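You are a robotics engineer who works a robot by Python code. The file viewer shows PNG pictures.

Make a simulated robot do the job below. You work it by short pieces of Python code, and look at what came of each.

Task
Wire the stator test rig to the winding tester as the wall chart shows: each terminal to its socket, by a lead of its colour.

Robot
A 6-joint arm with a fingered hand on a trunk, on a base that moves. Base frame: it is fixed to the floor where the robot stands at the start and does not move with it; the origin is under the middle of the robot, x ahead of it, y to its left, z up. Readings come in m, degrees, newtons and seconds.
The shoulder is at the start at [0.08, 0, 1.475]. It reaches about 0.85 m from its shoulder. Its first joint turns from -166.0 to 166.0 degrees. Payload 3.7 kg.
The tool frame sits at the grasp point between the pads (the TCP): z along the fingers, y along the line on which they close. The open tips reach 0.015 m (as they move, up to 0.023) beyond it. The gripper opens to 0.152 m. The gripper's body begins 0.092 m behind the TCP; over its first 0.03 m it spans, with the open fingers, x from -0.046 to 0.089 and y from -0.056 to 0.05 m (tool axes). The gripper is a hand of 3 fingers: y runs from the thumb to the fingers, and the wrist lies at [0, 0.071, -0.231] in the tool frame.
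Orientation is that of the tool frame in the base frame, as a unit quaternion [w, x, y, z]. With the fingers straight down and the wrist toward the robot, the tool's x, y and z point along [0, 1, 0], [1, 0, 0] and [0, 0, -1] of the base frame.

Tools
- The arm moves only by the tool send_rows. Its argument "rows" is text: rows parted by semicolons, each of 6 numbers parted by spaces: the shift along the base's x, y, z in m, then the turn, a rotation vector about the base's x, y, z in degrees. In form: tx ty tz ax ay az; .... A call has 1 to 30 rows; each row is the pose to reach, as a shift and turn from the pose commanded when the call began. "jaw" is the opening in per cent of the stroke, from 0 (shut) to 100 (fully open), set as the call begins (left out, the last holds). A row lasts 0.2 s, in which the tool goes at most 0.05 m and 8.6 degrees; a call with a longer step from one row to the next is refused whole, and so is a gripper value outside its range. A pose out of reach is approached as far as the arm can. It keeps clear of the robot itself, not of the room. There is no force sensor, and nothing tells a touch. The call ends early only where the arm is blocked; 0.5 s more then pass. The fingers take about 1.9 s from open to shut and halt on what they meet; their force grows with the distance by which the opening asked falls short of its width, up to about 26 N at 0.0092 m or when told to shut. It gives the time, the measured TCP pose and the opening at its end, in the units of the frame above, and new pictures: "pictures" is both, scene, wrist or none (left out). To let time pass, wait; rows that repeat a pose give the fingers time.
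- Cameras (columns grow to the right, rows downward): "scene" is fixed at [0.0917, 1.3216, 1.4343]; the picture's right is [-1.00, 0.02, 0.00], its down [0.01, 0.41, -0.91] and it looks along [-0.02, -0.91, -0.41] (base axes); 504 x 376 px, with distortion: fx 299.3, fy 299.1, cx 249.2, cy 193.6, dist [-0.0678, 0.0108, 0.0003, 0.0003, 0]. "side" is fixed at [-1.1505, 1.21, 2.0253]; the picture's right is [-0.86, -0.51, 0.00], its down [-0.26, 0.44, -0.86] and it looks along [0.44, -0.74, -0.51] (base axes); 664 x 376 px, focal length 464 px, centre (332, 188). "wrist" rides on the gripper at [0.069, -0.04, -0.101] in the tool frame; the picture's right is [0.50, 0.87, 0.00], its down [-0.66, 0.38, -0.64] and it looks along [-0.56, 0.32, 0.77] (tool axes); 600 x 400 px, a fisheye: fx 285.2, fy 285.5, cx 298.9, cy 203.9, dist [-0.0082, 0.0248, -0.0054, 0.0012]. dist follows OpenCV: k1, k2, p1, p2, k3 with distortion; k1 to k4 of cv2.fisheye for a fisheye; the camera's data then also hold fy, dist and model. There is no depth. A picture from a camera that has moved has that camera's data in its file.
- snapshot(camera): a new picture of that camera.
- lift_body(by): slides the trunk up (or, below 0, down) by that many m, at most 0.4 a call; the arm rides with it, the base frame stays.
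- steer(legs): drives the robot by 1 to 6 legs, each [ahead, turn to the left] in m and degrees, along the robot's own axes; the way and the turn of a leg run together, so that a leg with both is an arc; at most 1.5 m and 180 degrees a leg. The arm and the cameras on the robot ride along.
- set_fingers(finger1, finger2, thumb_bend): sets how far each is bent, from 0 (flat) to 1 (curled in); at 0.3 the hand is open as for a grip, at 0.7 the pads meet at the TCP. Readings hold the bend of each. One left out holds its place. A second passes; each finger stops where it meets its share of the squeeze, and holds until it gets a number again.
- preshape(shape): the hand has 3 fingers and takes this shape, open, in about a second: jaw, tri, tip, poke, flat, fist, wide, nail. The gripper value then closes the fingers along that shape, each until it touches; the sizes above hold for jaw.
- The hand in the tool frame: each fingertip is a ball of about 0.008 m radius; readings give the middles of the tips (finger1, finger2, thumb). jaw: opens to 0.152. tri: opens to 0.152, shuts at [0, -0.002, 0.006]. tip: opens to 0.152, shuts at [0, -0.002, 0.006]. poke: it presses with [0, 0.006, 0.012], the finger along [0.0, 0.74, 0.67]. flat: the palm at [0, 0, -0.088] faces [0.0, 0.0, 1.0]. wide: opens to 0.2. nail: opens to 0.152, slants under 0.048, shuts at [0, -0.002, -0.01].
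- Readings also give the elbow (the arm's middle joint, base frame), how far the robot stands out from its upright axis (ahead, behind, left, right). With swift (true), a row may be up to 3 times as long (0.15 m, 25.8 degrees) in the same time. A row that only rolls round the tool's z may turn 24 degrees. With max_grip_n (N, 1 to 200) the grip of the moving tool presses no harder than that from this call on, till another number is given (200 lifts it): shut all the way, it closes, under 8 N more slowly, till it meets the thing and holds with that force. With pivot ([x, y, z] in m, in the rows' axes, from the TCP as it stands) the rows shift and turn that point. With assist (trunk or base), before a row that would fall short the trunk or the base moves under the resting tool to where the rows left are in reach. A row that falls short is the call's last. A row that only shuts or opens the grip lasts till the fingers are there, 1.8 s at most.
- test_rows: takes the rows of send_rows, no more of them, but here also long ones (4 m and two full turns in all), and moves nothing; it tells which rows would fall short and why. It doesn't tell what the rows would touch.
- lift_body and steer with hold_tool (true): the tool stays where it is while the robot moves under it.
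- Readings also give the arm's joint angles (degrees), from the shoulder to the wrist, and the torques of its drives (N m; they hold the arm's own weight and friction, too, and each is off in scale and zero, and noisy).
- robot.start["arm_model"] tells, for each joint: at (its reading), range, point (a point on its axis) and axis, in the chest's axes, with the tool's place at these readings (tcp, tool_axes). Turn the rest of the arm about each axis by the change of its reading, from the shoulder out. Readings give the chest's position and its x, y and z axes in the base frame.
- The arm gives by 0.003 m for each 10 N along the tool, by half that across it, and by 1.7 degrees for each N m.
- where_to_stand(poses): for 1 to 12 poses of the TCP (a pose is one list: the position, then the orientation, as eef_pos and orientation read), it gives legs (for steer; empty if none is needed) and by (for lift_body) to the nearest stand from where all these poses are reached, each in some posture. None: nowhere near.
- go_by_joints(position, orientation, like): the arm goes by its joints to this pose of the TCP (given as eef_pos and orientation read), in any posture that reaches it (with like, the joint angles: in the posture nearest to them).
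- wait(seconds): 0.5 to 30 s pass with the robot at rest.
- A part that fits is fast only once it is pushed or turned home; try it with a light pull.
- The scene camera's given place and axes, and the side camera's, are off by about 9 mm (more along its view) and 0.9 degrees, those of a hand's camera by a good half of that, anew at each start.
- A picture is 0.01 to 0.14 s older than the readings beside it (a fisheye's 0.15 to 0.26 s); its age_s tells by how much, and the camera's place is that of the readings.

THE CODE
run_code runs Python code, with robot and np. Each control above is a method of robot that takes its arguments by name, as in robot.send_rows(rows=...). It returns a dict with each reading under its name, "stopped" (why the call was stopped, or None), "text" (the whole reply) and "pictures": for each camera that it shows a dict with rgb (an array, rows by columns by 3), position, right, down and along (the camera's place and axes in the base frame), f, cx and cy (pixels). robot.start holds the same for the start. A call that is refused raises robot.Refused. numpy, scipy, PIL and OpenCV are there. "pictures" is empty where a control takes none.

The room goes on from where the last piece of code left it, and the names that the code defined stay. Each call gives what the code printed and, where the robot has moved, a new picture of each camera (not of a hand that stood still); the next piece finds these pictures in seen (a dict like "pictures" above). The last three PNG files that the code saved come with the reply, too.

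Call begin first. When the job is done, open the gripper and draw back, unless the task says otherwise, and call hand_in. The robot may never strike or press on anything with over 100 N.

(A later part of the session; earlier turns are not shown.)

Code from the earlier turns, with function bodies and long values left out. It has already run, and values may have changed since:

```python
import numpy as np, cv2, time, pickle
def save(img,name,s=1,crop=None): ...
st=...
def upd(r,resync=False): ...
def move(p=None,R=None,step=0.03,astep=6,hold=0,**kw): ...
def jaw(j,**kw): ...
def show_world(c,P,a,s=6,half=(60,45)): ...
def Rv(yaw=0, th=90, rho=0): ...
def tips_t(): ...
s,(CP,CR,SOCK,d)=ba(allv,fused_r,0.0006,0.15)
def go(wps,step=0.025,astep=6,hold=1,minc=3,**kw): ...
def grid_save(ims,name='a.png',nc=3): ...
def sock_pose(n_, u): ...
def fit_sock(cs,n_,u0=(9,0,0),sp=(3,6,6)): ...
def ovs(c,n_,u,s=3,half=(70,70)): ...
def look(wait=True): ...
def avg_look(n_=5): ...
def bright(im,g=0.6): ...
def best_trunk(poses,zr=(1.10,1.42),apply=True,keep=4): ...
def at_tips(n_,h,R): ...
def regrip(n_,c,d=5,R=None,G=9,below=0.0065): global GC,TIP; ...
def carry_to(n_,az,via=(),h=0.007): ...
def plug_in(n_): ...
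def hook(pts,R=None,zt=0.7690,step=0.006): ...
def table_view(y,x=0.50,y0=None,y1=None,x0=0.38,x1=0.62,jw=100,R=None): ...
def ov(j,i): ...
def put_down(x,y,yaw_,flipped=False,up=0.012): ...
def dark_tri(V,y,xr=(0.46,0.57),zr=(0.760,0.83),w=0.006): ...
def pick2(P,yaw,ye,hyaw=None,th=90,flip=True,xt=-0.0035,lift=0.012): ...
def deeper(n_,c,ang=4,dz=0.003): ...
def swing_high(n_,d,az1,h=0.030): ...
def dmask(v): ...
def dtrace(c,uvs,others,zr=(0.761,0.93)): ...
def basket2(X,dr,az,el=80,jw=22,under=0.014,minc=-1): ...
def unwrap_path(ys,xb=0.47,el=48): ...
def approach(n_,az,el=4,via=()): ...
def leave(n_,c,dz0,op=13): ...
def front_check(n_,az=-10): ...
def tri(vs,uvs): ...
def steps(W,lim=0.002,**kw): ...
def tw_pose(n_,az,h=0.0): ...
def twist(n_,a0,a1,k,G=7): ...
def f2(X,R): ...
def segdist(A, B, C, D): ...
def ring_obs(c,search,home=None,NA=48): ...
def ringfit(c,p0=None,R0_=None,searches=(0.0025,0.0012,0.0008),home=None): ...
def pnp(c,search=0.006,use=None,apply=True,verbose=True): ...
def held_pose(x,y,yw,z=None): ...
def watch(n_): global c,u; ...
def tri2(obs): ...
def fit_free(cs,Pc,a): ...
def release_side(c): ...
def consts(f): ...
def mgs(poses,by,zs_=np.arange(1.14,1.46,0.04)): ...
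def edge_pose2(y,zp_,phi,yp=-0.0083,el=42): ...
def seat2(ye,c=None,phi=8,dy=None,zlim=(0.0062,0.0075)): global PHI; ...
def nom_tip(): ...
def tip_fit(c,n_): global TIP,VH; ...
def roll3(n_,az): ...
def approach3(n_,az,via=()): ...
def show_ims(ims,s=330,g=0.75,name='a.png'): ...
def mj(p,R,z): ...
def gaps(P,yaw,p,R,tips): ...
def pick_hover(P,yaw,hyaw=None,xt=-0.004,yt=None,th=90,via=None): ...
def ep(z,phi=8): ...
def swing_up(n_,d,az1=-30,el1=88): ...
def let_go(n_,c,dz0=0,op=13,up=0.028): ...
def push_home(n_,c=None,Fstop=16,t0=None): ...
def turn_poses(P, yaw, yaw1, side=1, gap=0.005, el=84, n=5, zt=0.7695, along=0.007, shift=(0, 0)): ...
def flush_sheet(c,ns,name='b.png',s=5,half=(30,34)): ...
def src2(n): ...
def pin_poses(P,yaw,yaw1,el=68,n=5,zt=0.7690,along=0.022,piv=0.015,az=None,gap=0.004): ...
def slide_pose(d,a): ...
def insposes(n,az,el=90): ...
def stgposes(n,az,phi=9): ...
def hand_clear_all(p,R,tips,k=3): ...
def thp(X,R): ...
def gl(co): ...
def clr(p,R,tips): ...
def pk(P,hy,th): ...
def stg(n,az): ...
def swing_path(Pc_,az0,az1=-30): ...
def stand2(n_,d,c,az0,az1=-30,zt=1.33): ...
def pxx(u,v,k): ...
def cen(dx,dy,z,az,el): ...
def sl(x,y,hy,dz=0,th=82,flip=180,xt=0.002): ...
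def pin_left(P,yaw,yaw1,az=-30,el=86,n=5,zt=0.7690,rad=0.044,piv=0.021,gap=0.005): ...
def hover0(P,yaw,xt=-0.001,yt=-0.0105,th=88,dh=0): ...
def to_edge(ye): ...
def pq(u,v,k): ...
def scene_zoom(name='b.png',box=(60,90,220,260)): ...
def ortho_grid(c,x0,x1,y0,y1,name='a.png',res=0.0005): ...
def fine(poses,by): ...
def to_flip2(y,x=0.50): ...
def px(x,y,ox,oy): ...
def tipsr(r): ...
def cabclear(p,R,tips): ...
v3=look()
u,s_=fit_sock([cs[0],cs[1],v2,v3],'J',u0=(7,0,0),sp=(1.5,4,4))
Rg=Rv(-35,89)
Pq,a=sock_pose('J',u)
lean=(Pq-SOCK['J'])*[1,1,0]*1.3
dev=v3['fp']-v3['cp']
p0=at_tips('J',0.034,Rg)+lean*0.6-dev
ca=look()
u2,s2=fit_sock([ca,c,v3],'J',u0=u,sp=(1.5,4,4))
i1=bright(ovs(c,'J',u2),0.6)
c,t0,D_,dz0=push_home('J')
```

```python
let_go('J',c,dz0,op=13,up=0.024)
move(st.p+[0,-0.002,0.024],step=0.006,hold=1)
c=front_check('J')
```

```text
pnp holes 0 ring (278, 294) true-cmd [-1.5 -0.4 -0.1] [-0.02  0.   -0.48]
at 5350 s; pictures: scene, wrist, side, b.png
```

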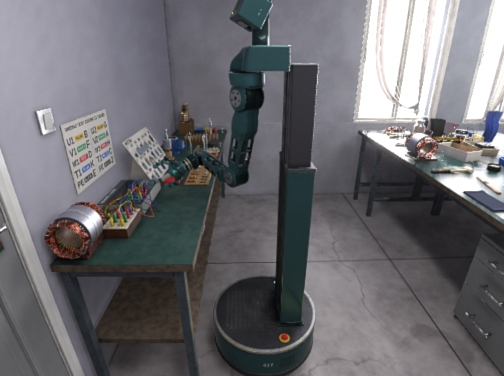

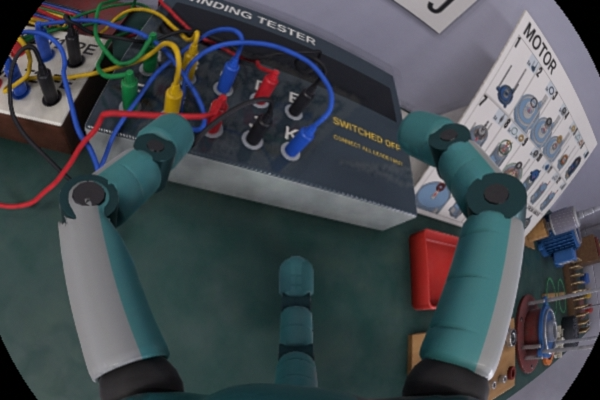

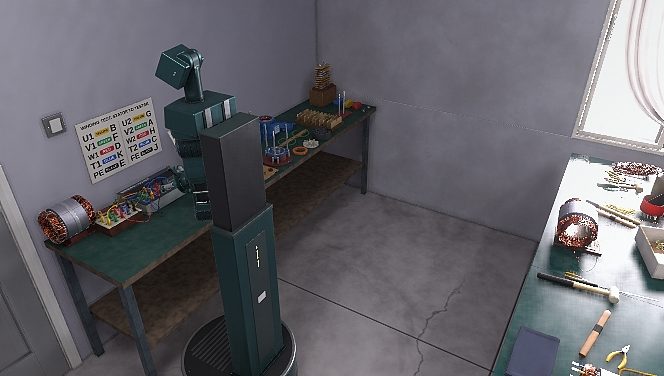

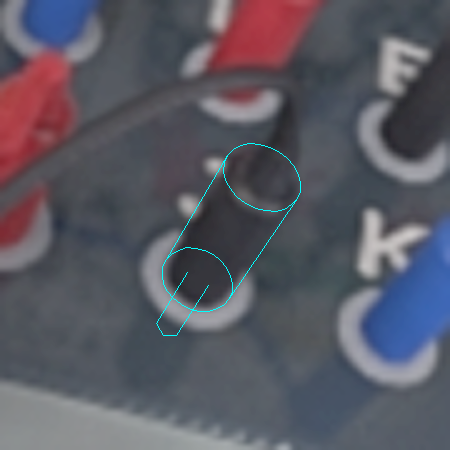

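```python
print(src2('flush_sheet'))
jaw(100)
go([([0.52,-0.06,0.93],Rv(0,28))],step=0.02,astep=6,minc=0); f1=avg_look(3); pnp(f1)
go([([0.53,-0.01,0.945],Rv(0,32))],step=0.02,astep=6,minc=0); f2=avg_look(3); pnp(f2)
def sheet(c,ks,name,nc=5):
    ims=[]
    for k in ks:
        i=bright(show_world(c,*sock_pose(k,(18.6,0,0)),s=5,half=(28,36)),0.65).copy(); cv2.putText(i,k,(5,22),0,0.8,(255,255,0),2); ims.append(i)
    grid_save(ims,name,nc=nc)
sheet(f1,list('ABCDEFGHJK'),'a.png'); sheet(f2,list('ABCDEFGHJK'),'b.png')
```

```text
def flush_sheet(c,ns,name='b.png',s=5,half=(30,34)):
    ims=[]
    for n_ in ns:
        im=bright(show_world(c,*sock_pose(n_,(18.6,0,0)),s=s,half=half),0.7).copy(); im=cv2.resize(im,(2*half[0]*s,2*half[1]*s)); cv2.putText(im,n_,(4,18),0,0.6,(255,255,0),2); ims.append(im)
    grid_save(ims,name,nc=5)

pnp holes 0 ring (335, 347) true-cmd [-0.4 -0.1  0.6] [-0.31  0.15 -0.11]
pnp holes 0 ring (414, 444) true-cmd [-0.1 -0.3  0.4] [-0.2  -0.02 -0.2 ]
at 5355 s; pictures: scene, wrist, side, a.png, b.png
```

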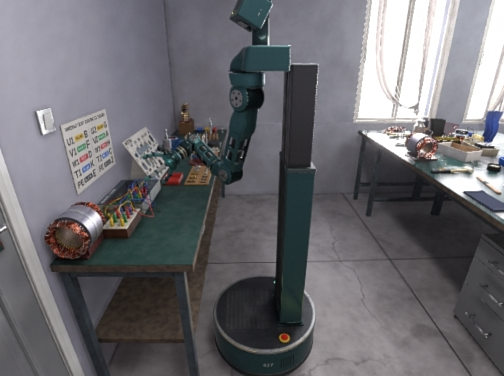

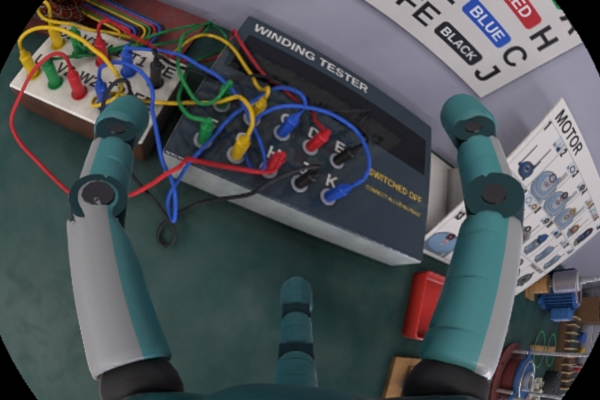

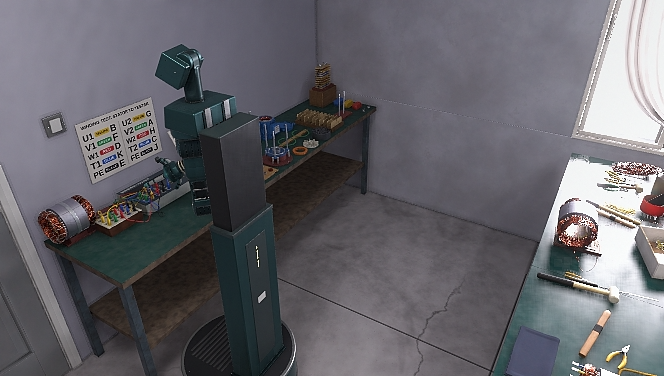

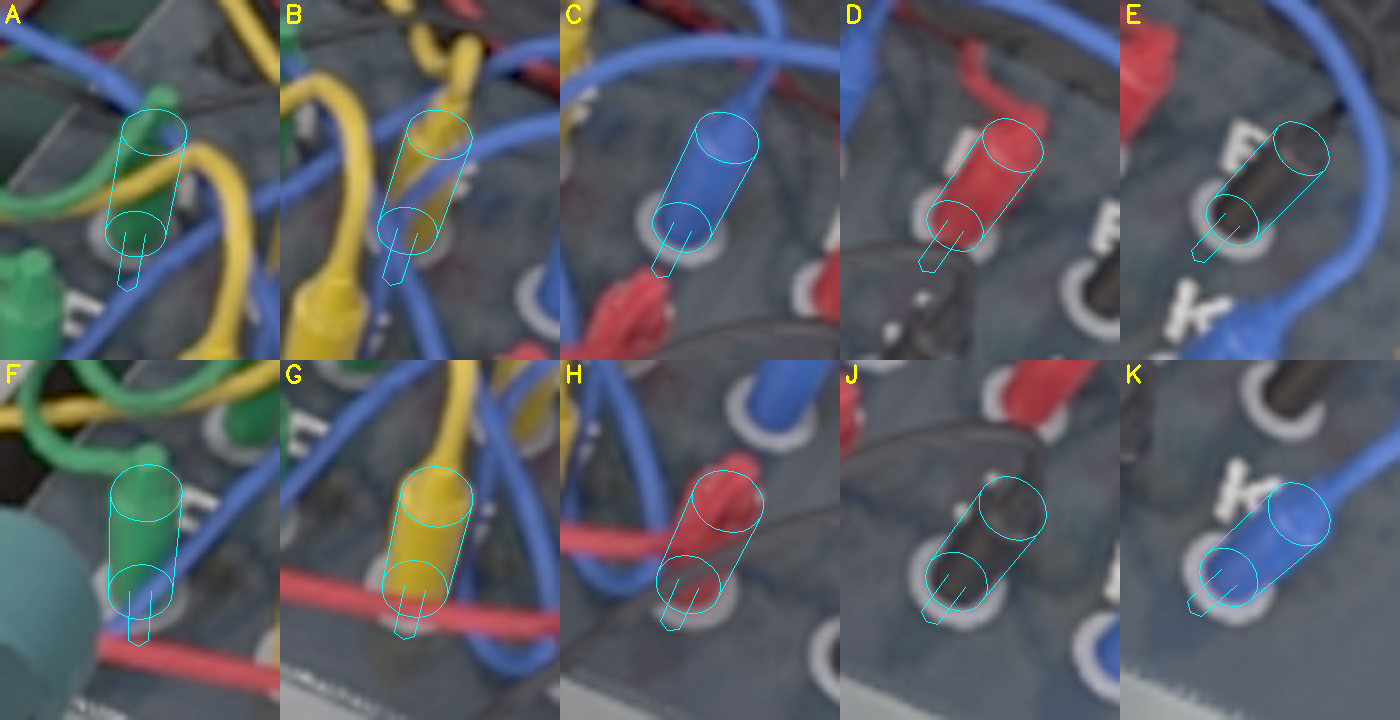

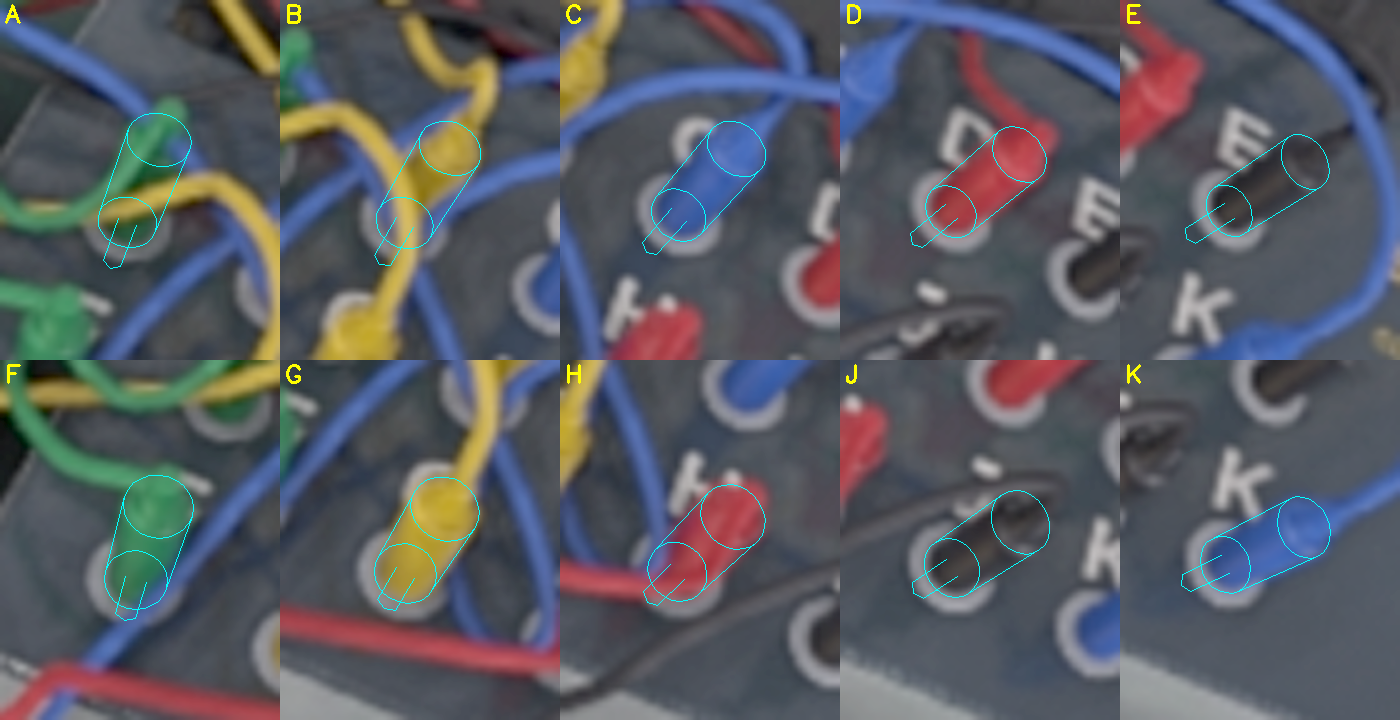

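```python
go([([0.52,0.08,0.95],Rv(0,32)),([0.52,0.13,0.935],Rv(0,28))],step=0.02,astep=6,minc=0); f3=avg_look(3); pnp(f3)
go([([0.53,0.185,0.94],Rv(0,30))],step=0.02,astep=6,minc=0); f4=avg_look(3); pnp(f4)
ks=['U1','V1','W1','T1','PE','U2','V2','W2','T2','FE']
sheet(f3,ks,'a.png'); sheet(f4,ks,'b.png')
```

```text
pnp holes 0 ring (341, 390) true-cmd [ 0.  -0.6  0.2] [-0.52  0.33 -0.28]
pnp holes 0 ring (348, 373) true-cmd [ 0.9 -0.3  0.4] [-0.63 -0.23 -0.38]
at 5359 s; pictures: scene, wrist, side, a.png, b.png
```

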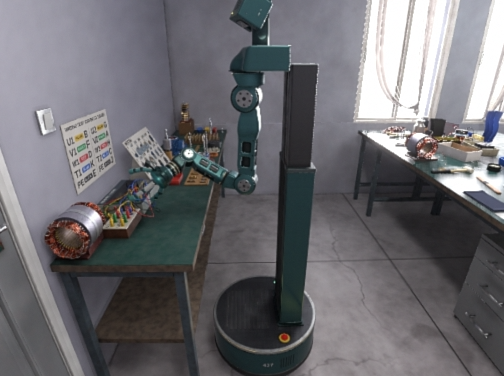

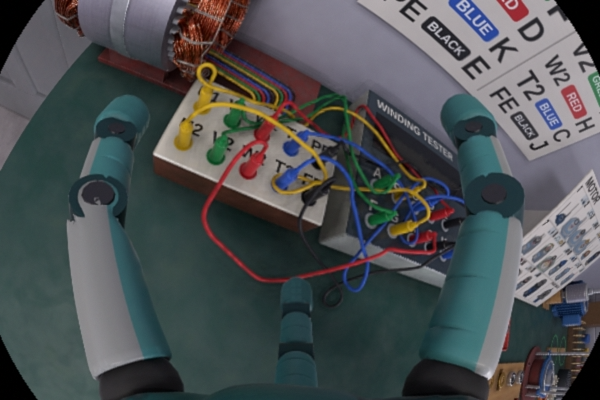

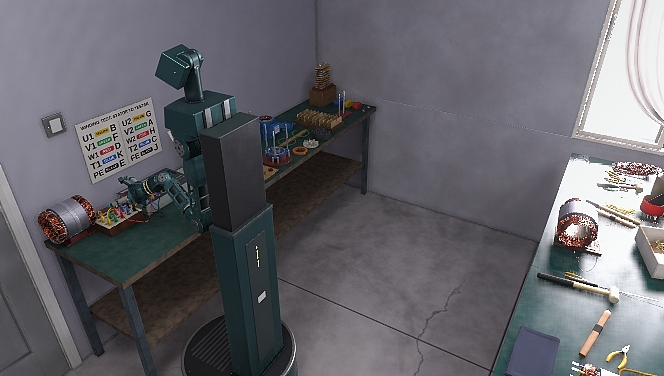

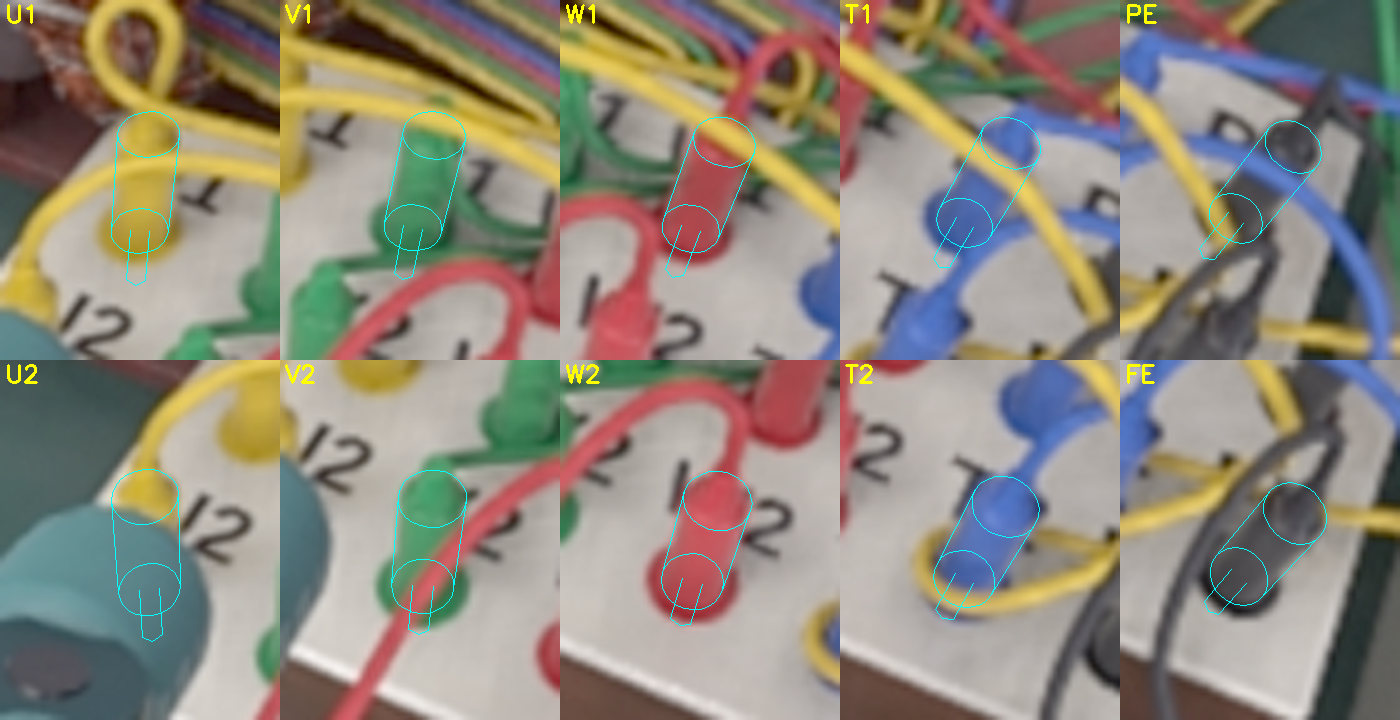

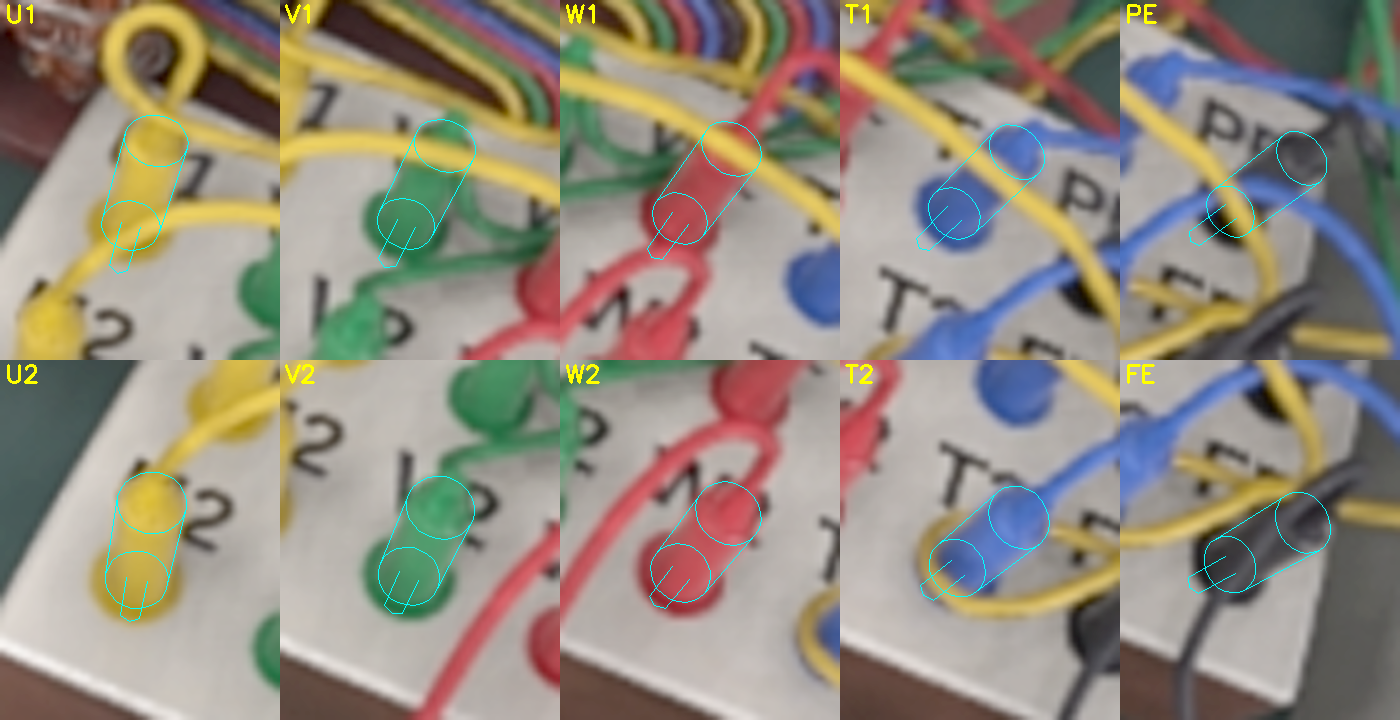

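```python
go([([0.54,0.10,0.97],Rv(-10,42)),([0.59,0.10,0.975],Rv(-30,55))],step=0.02,astep=6,minc=0); g1=avg_look(4); pnp(g1)
go([([0.61,0.09,0.965],Rv(-35,70))],step=0.02,astep=6,minc=0); g2=avg_look(4); pnp(g2)
save(bright(cv2.resize(g1['rgb'][0:280,100:520],None,fx=3.2,fy=3.2,interpolation=cv2.INTER_CUBIC),0.65),'a.png')
save(bright(cv2.resize(g2['rgb'][0:280,100:520],None,fx=3.2,fy=3.2,interpolation=cv2.INTER_CUBIC),0.65),'b.png')
```

```text
pnp holes 0 ring (338, 354) true-cmd [-0.1 -0.5  0.9] [-0.4  -0.07  0.03]
pnp holes 0 ring (402, 448) true-cmd [ 0.4 -1.   0.2] [-0.19 -0.06 -0.03]
at 5363 s; pictures: scene, wrist, side, a.png, b.png
```

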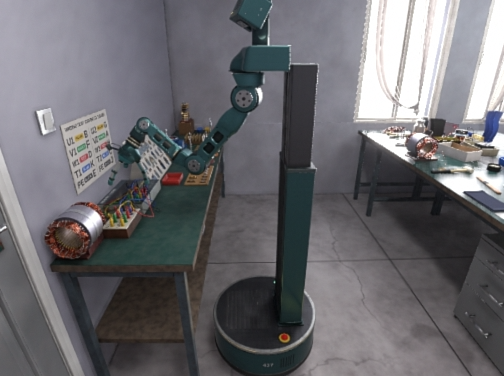

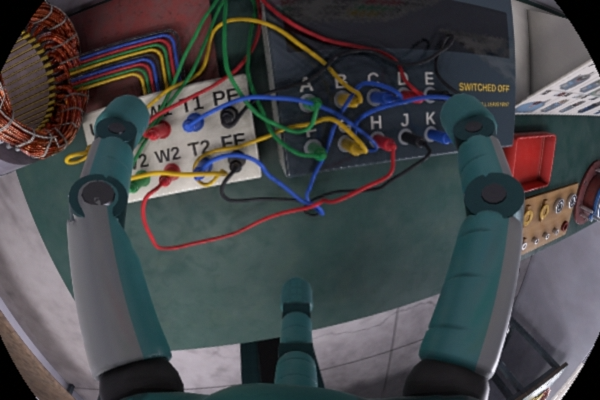

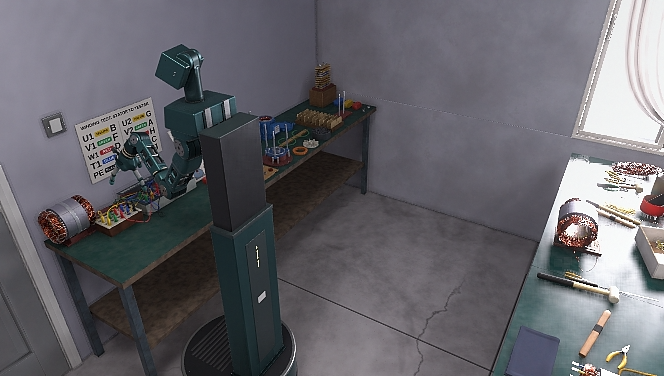

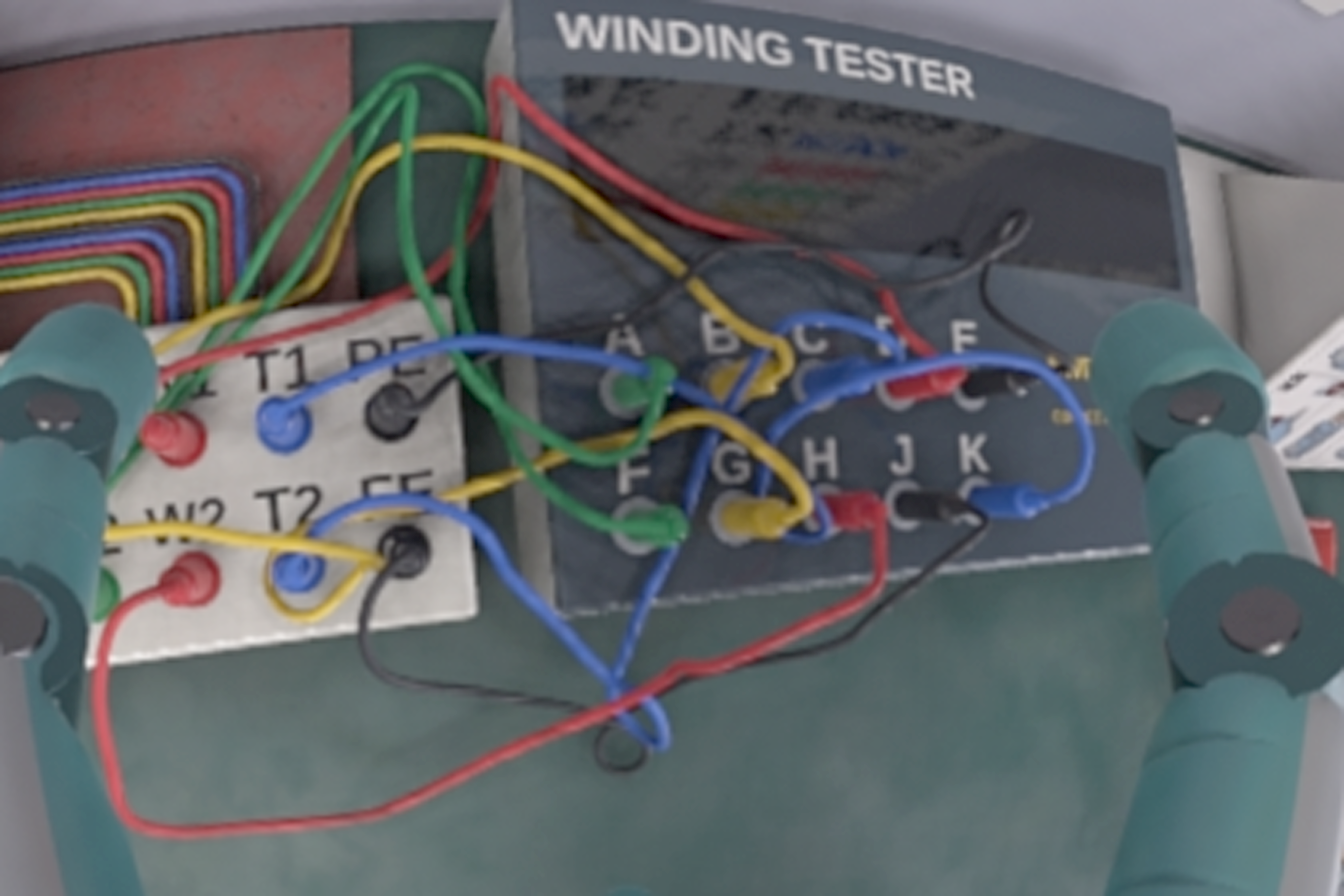

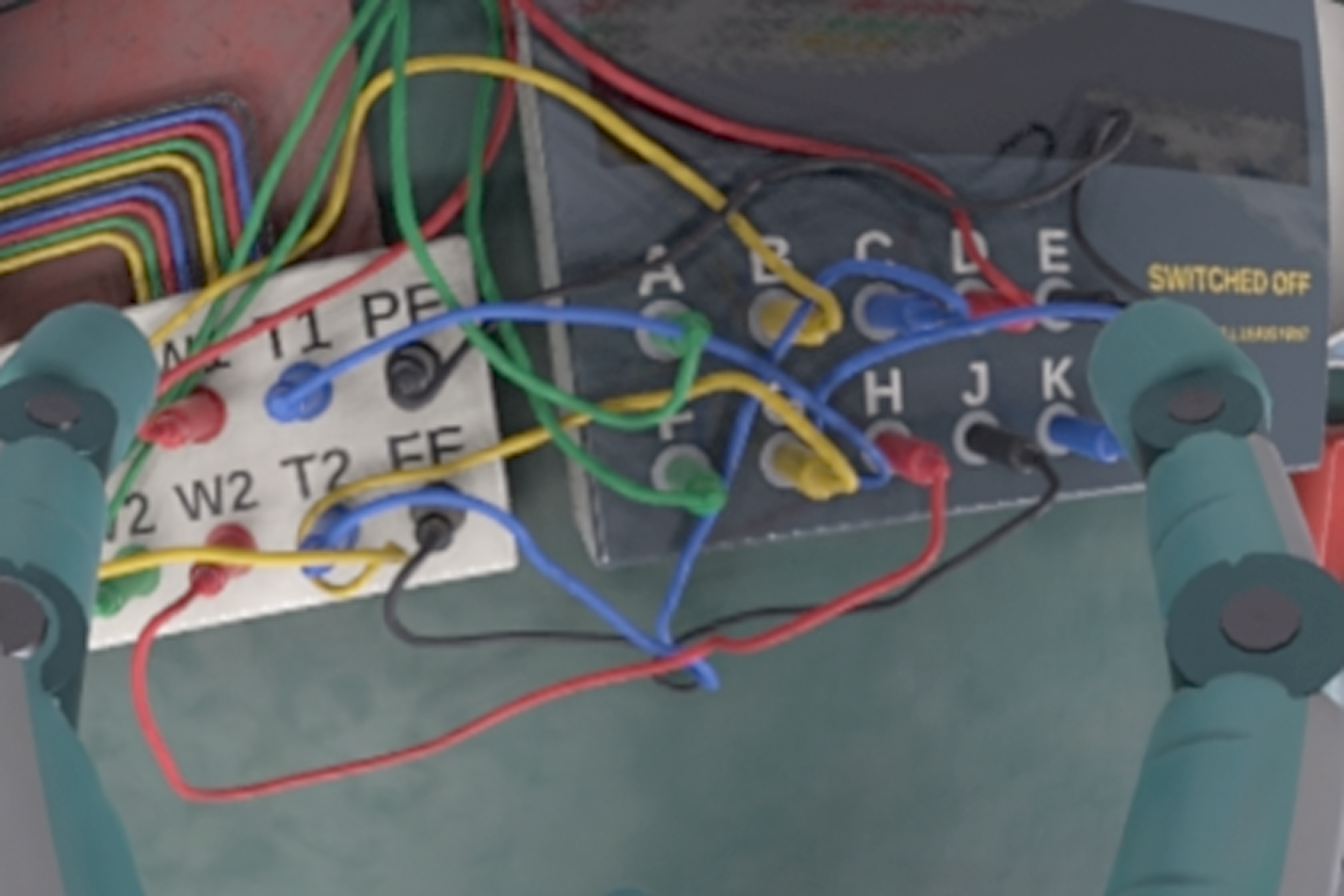

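```python
go([([0.60,0.15,0.975],Rv(-35,68))],step=0.02,astep=6,minc=0); g3=avg_look(4); pnp(g3)
save(bright(cv2.resize(g3['rgb'][0:230,130:430],None,fx=4.4,fy=4.4,interpolation=cv2.INTER_CUBIC),0.65),'a.png')
go([([0.54,0.10,1.0],Rv(-10,40)),([0.52,0.06,1.03],Rv(0,5))],step=0.025,astep=6,minc=0); g4=avg_look(2)
save(cv2.resize(g4['rgb'],None,fx=2,fy=2,interpolation=cv2.INTER_CUBIC),'b.png')
```

```text
pnp holes 0 ring (338, 390) true-cmd [-0.6 -0.8  0.3] [-0.32  0.01 -0.01]
at 5369 s; pictures: scene, wrist, side, a.png, b.png
```

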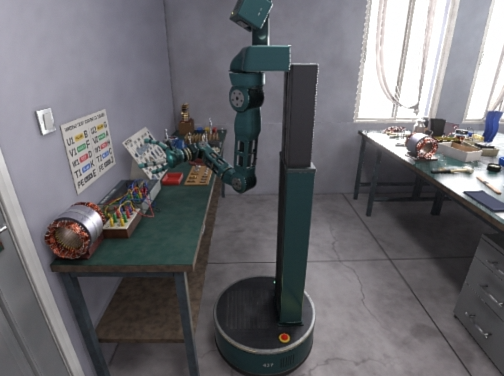

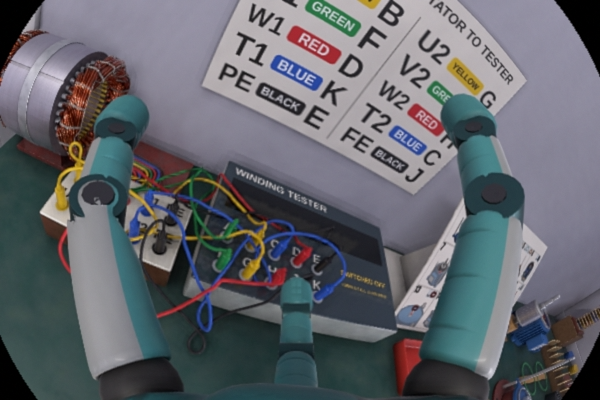

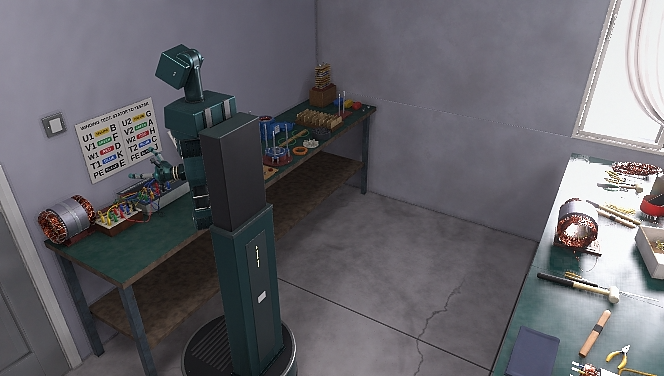

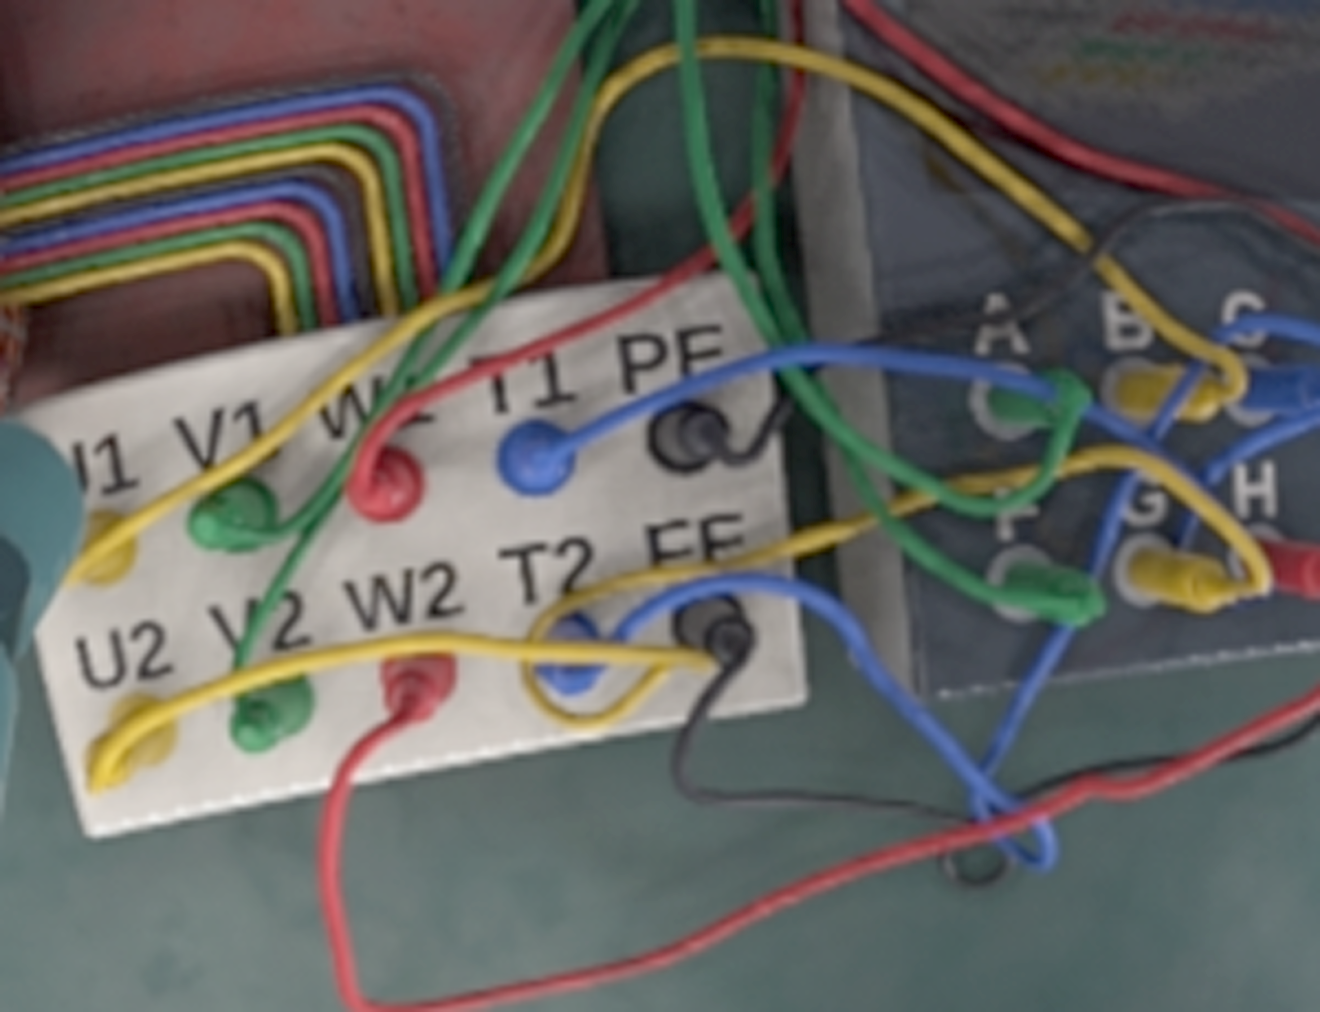

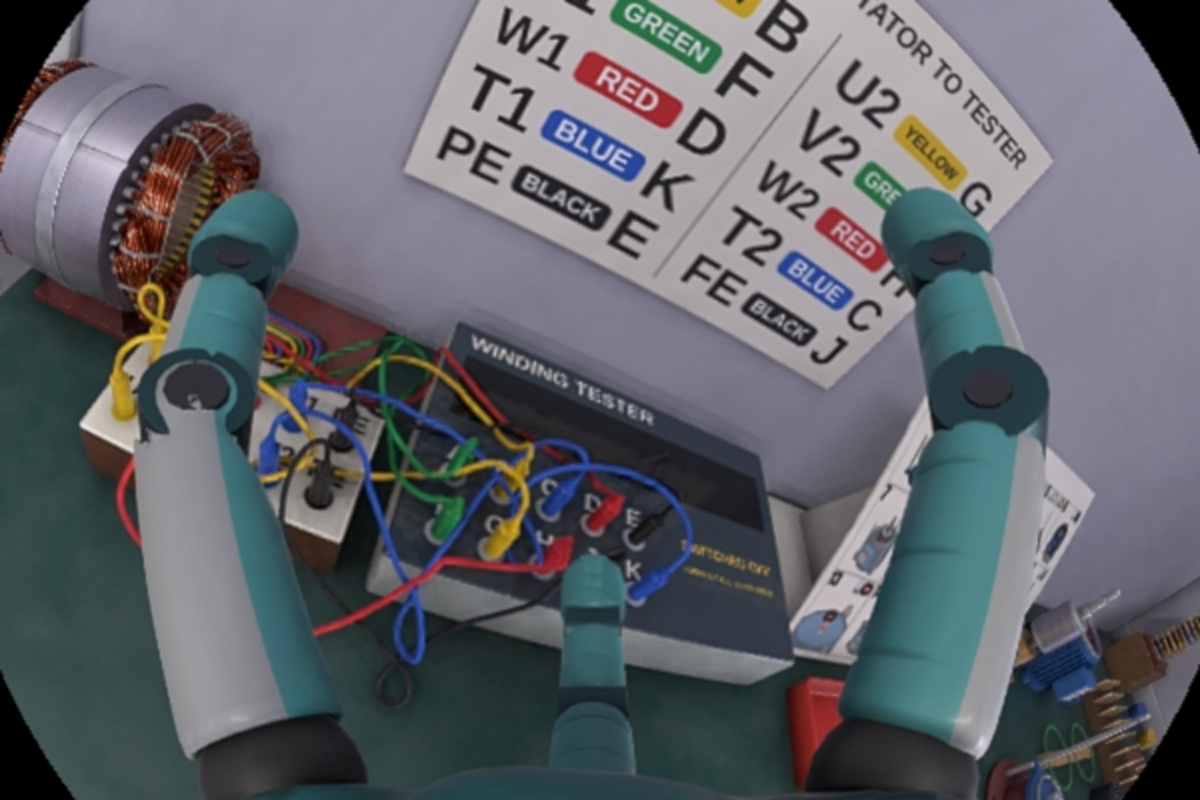

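```python
go([([0.50,0.12,1.02],Rv(0,35))],step=0.025,astep=6,minc=0)
upd(robot.lift_body(by=0.15),resync=True)
try: go([(st.p+[-0.05,0,0.0],Rv(0,42))],step=0.02,astep=5,minc=0)
except Exception as e: print(e)
upd(robot.wait(seconds=3)); print(st.p, tips_t())
c=avg_look(3)
save(bright(cv2.resize(c['rgb'],None,fx=2.2,fy=2.2,interpolation=cv2.INTER_CUBIC),0.75),'a.png')
s0=robot.start['pictures']['scene']['rgb']; s1=robot.snapshot(camera='scene')['pictures']['scene']['rgb']
grid_save([cv2.resize(s[100:290,30:240],None,fx=3.2,fy=3.2,interpolation=cv2.INTER_CUBIC) for s in (s0,s1)],'b.png')
```

```text
path margin 2 jump 4
[0.4998 0.1197 1.1693] [[72.4, 42.4, 5.8], [-73.7, 41.8, 5.5], [0.7, -85.4, 6.2]]
at 5376 s; pictures: scene, wrist, side, a.png, b.png
```

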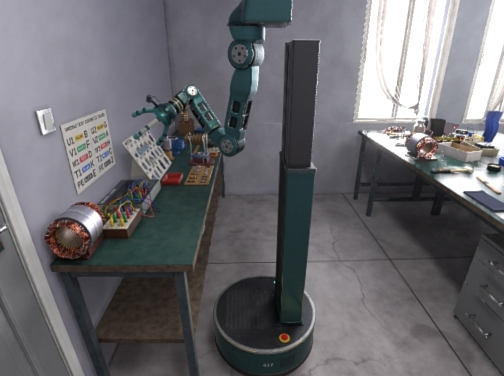

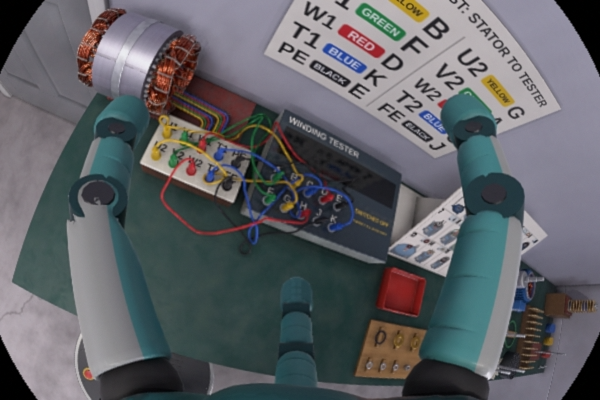

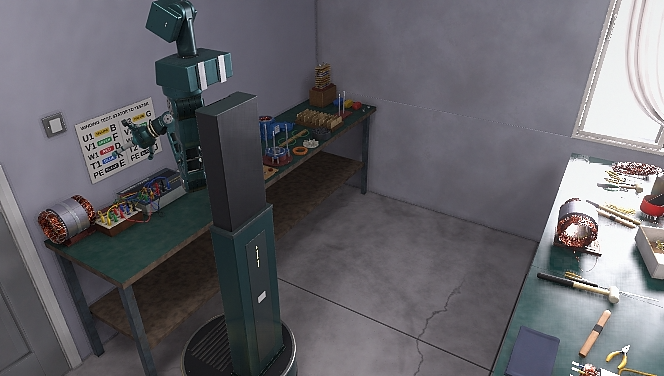

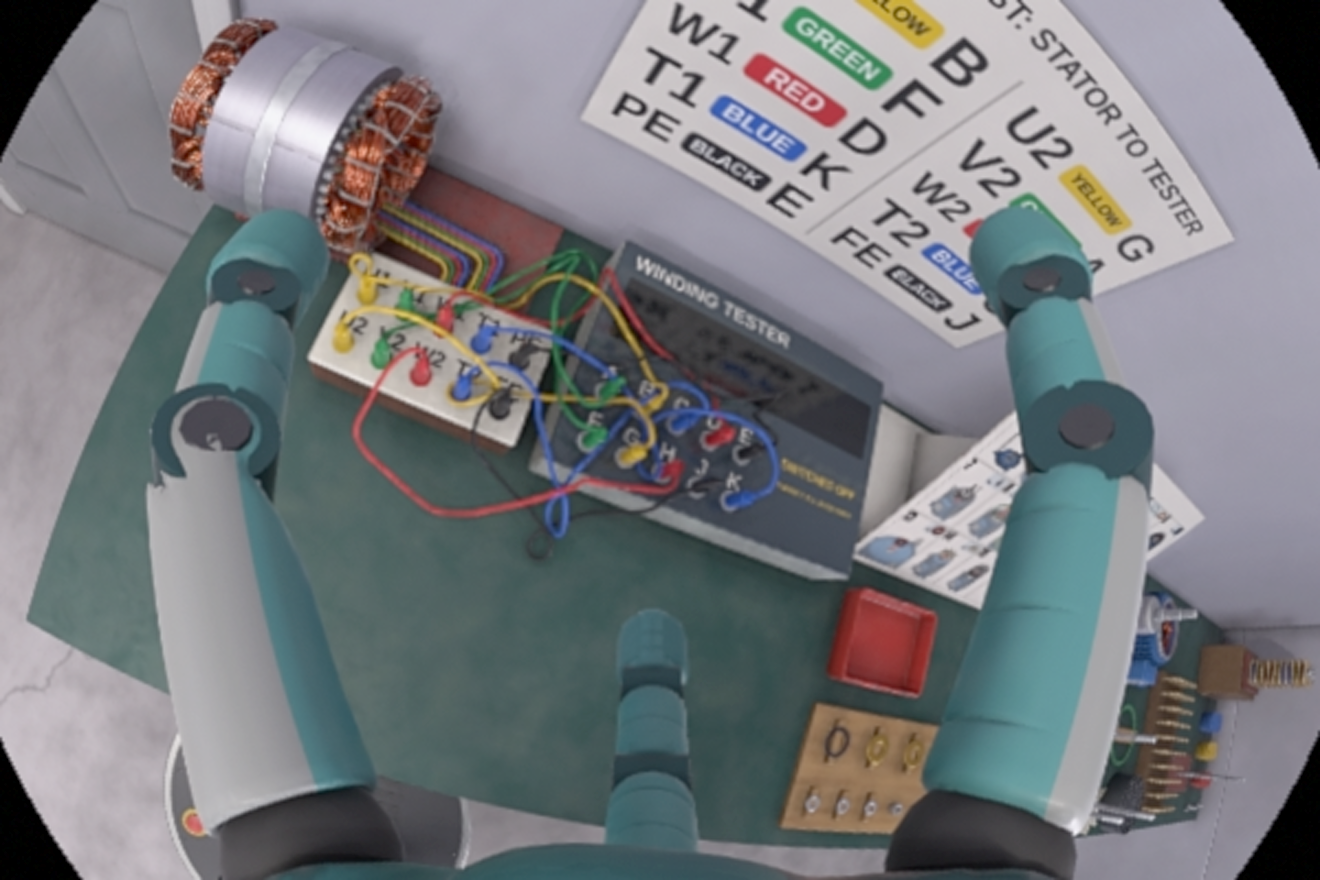

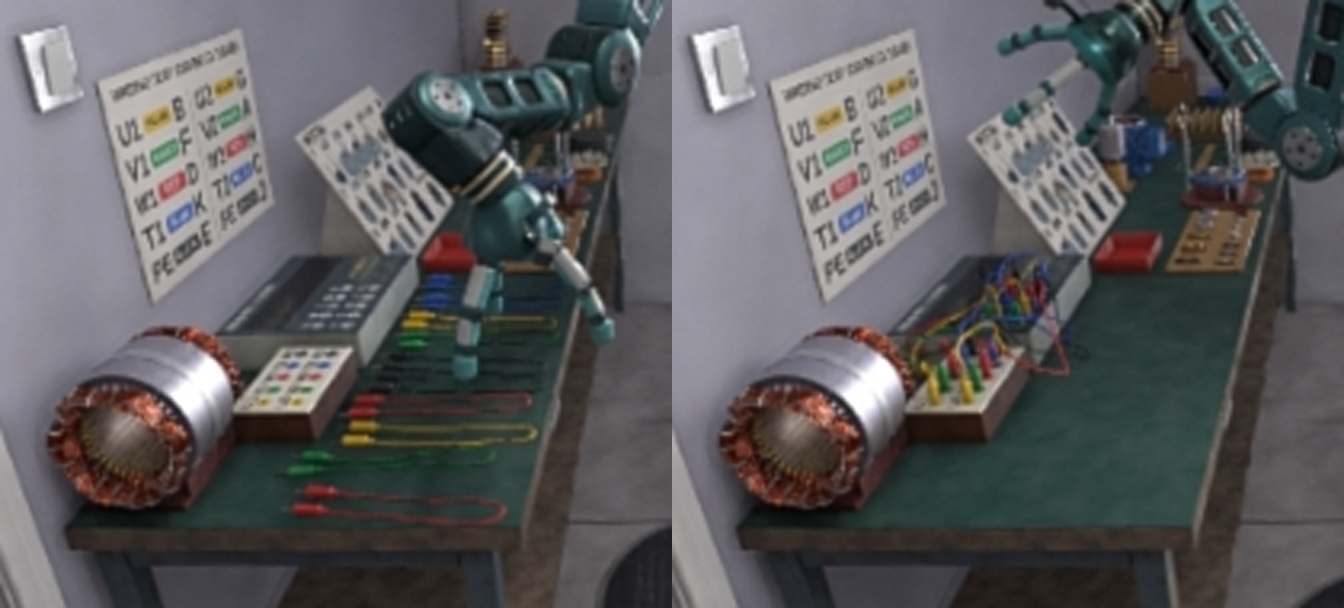

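Request:
hand_in()

```text
Handed in.
```

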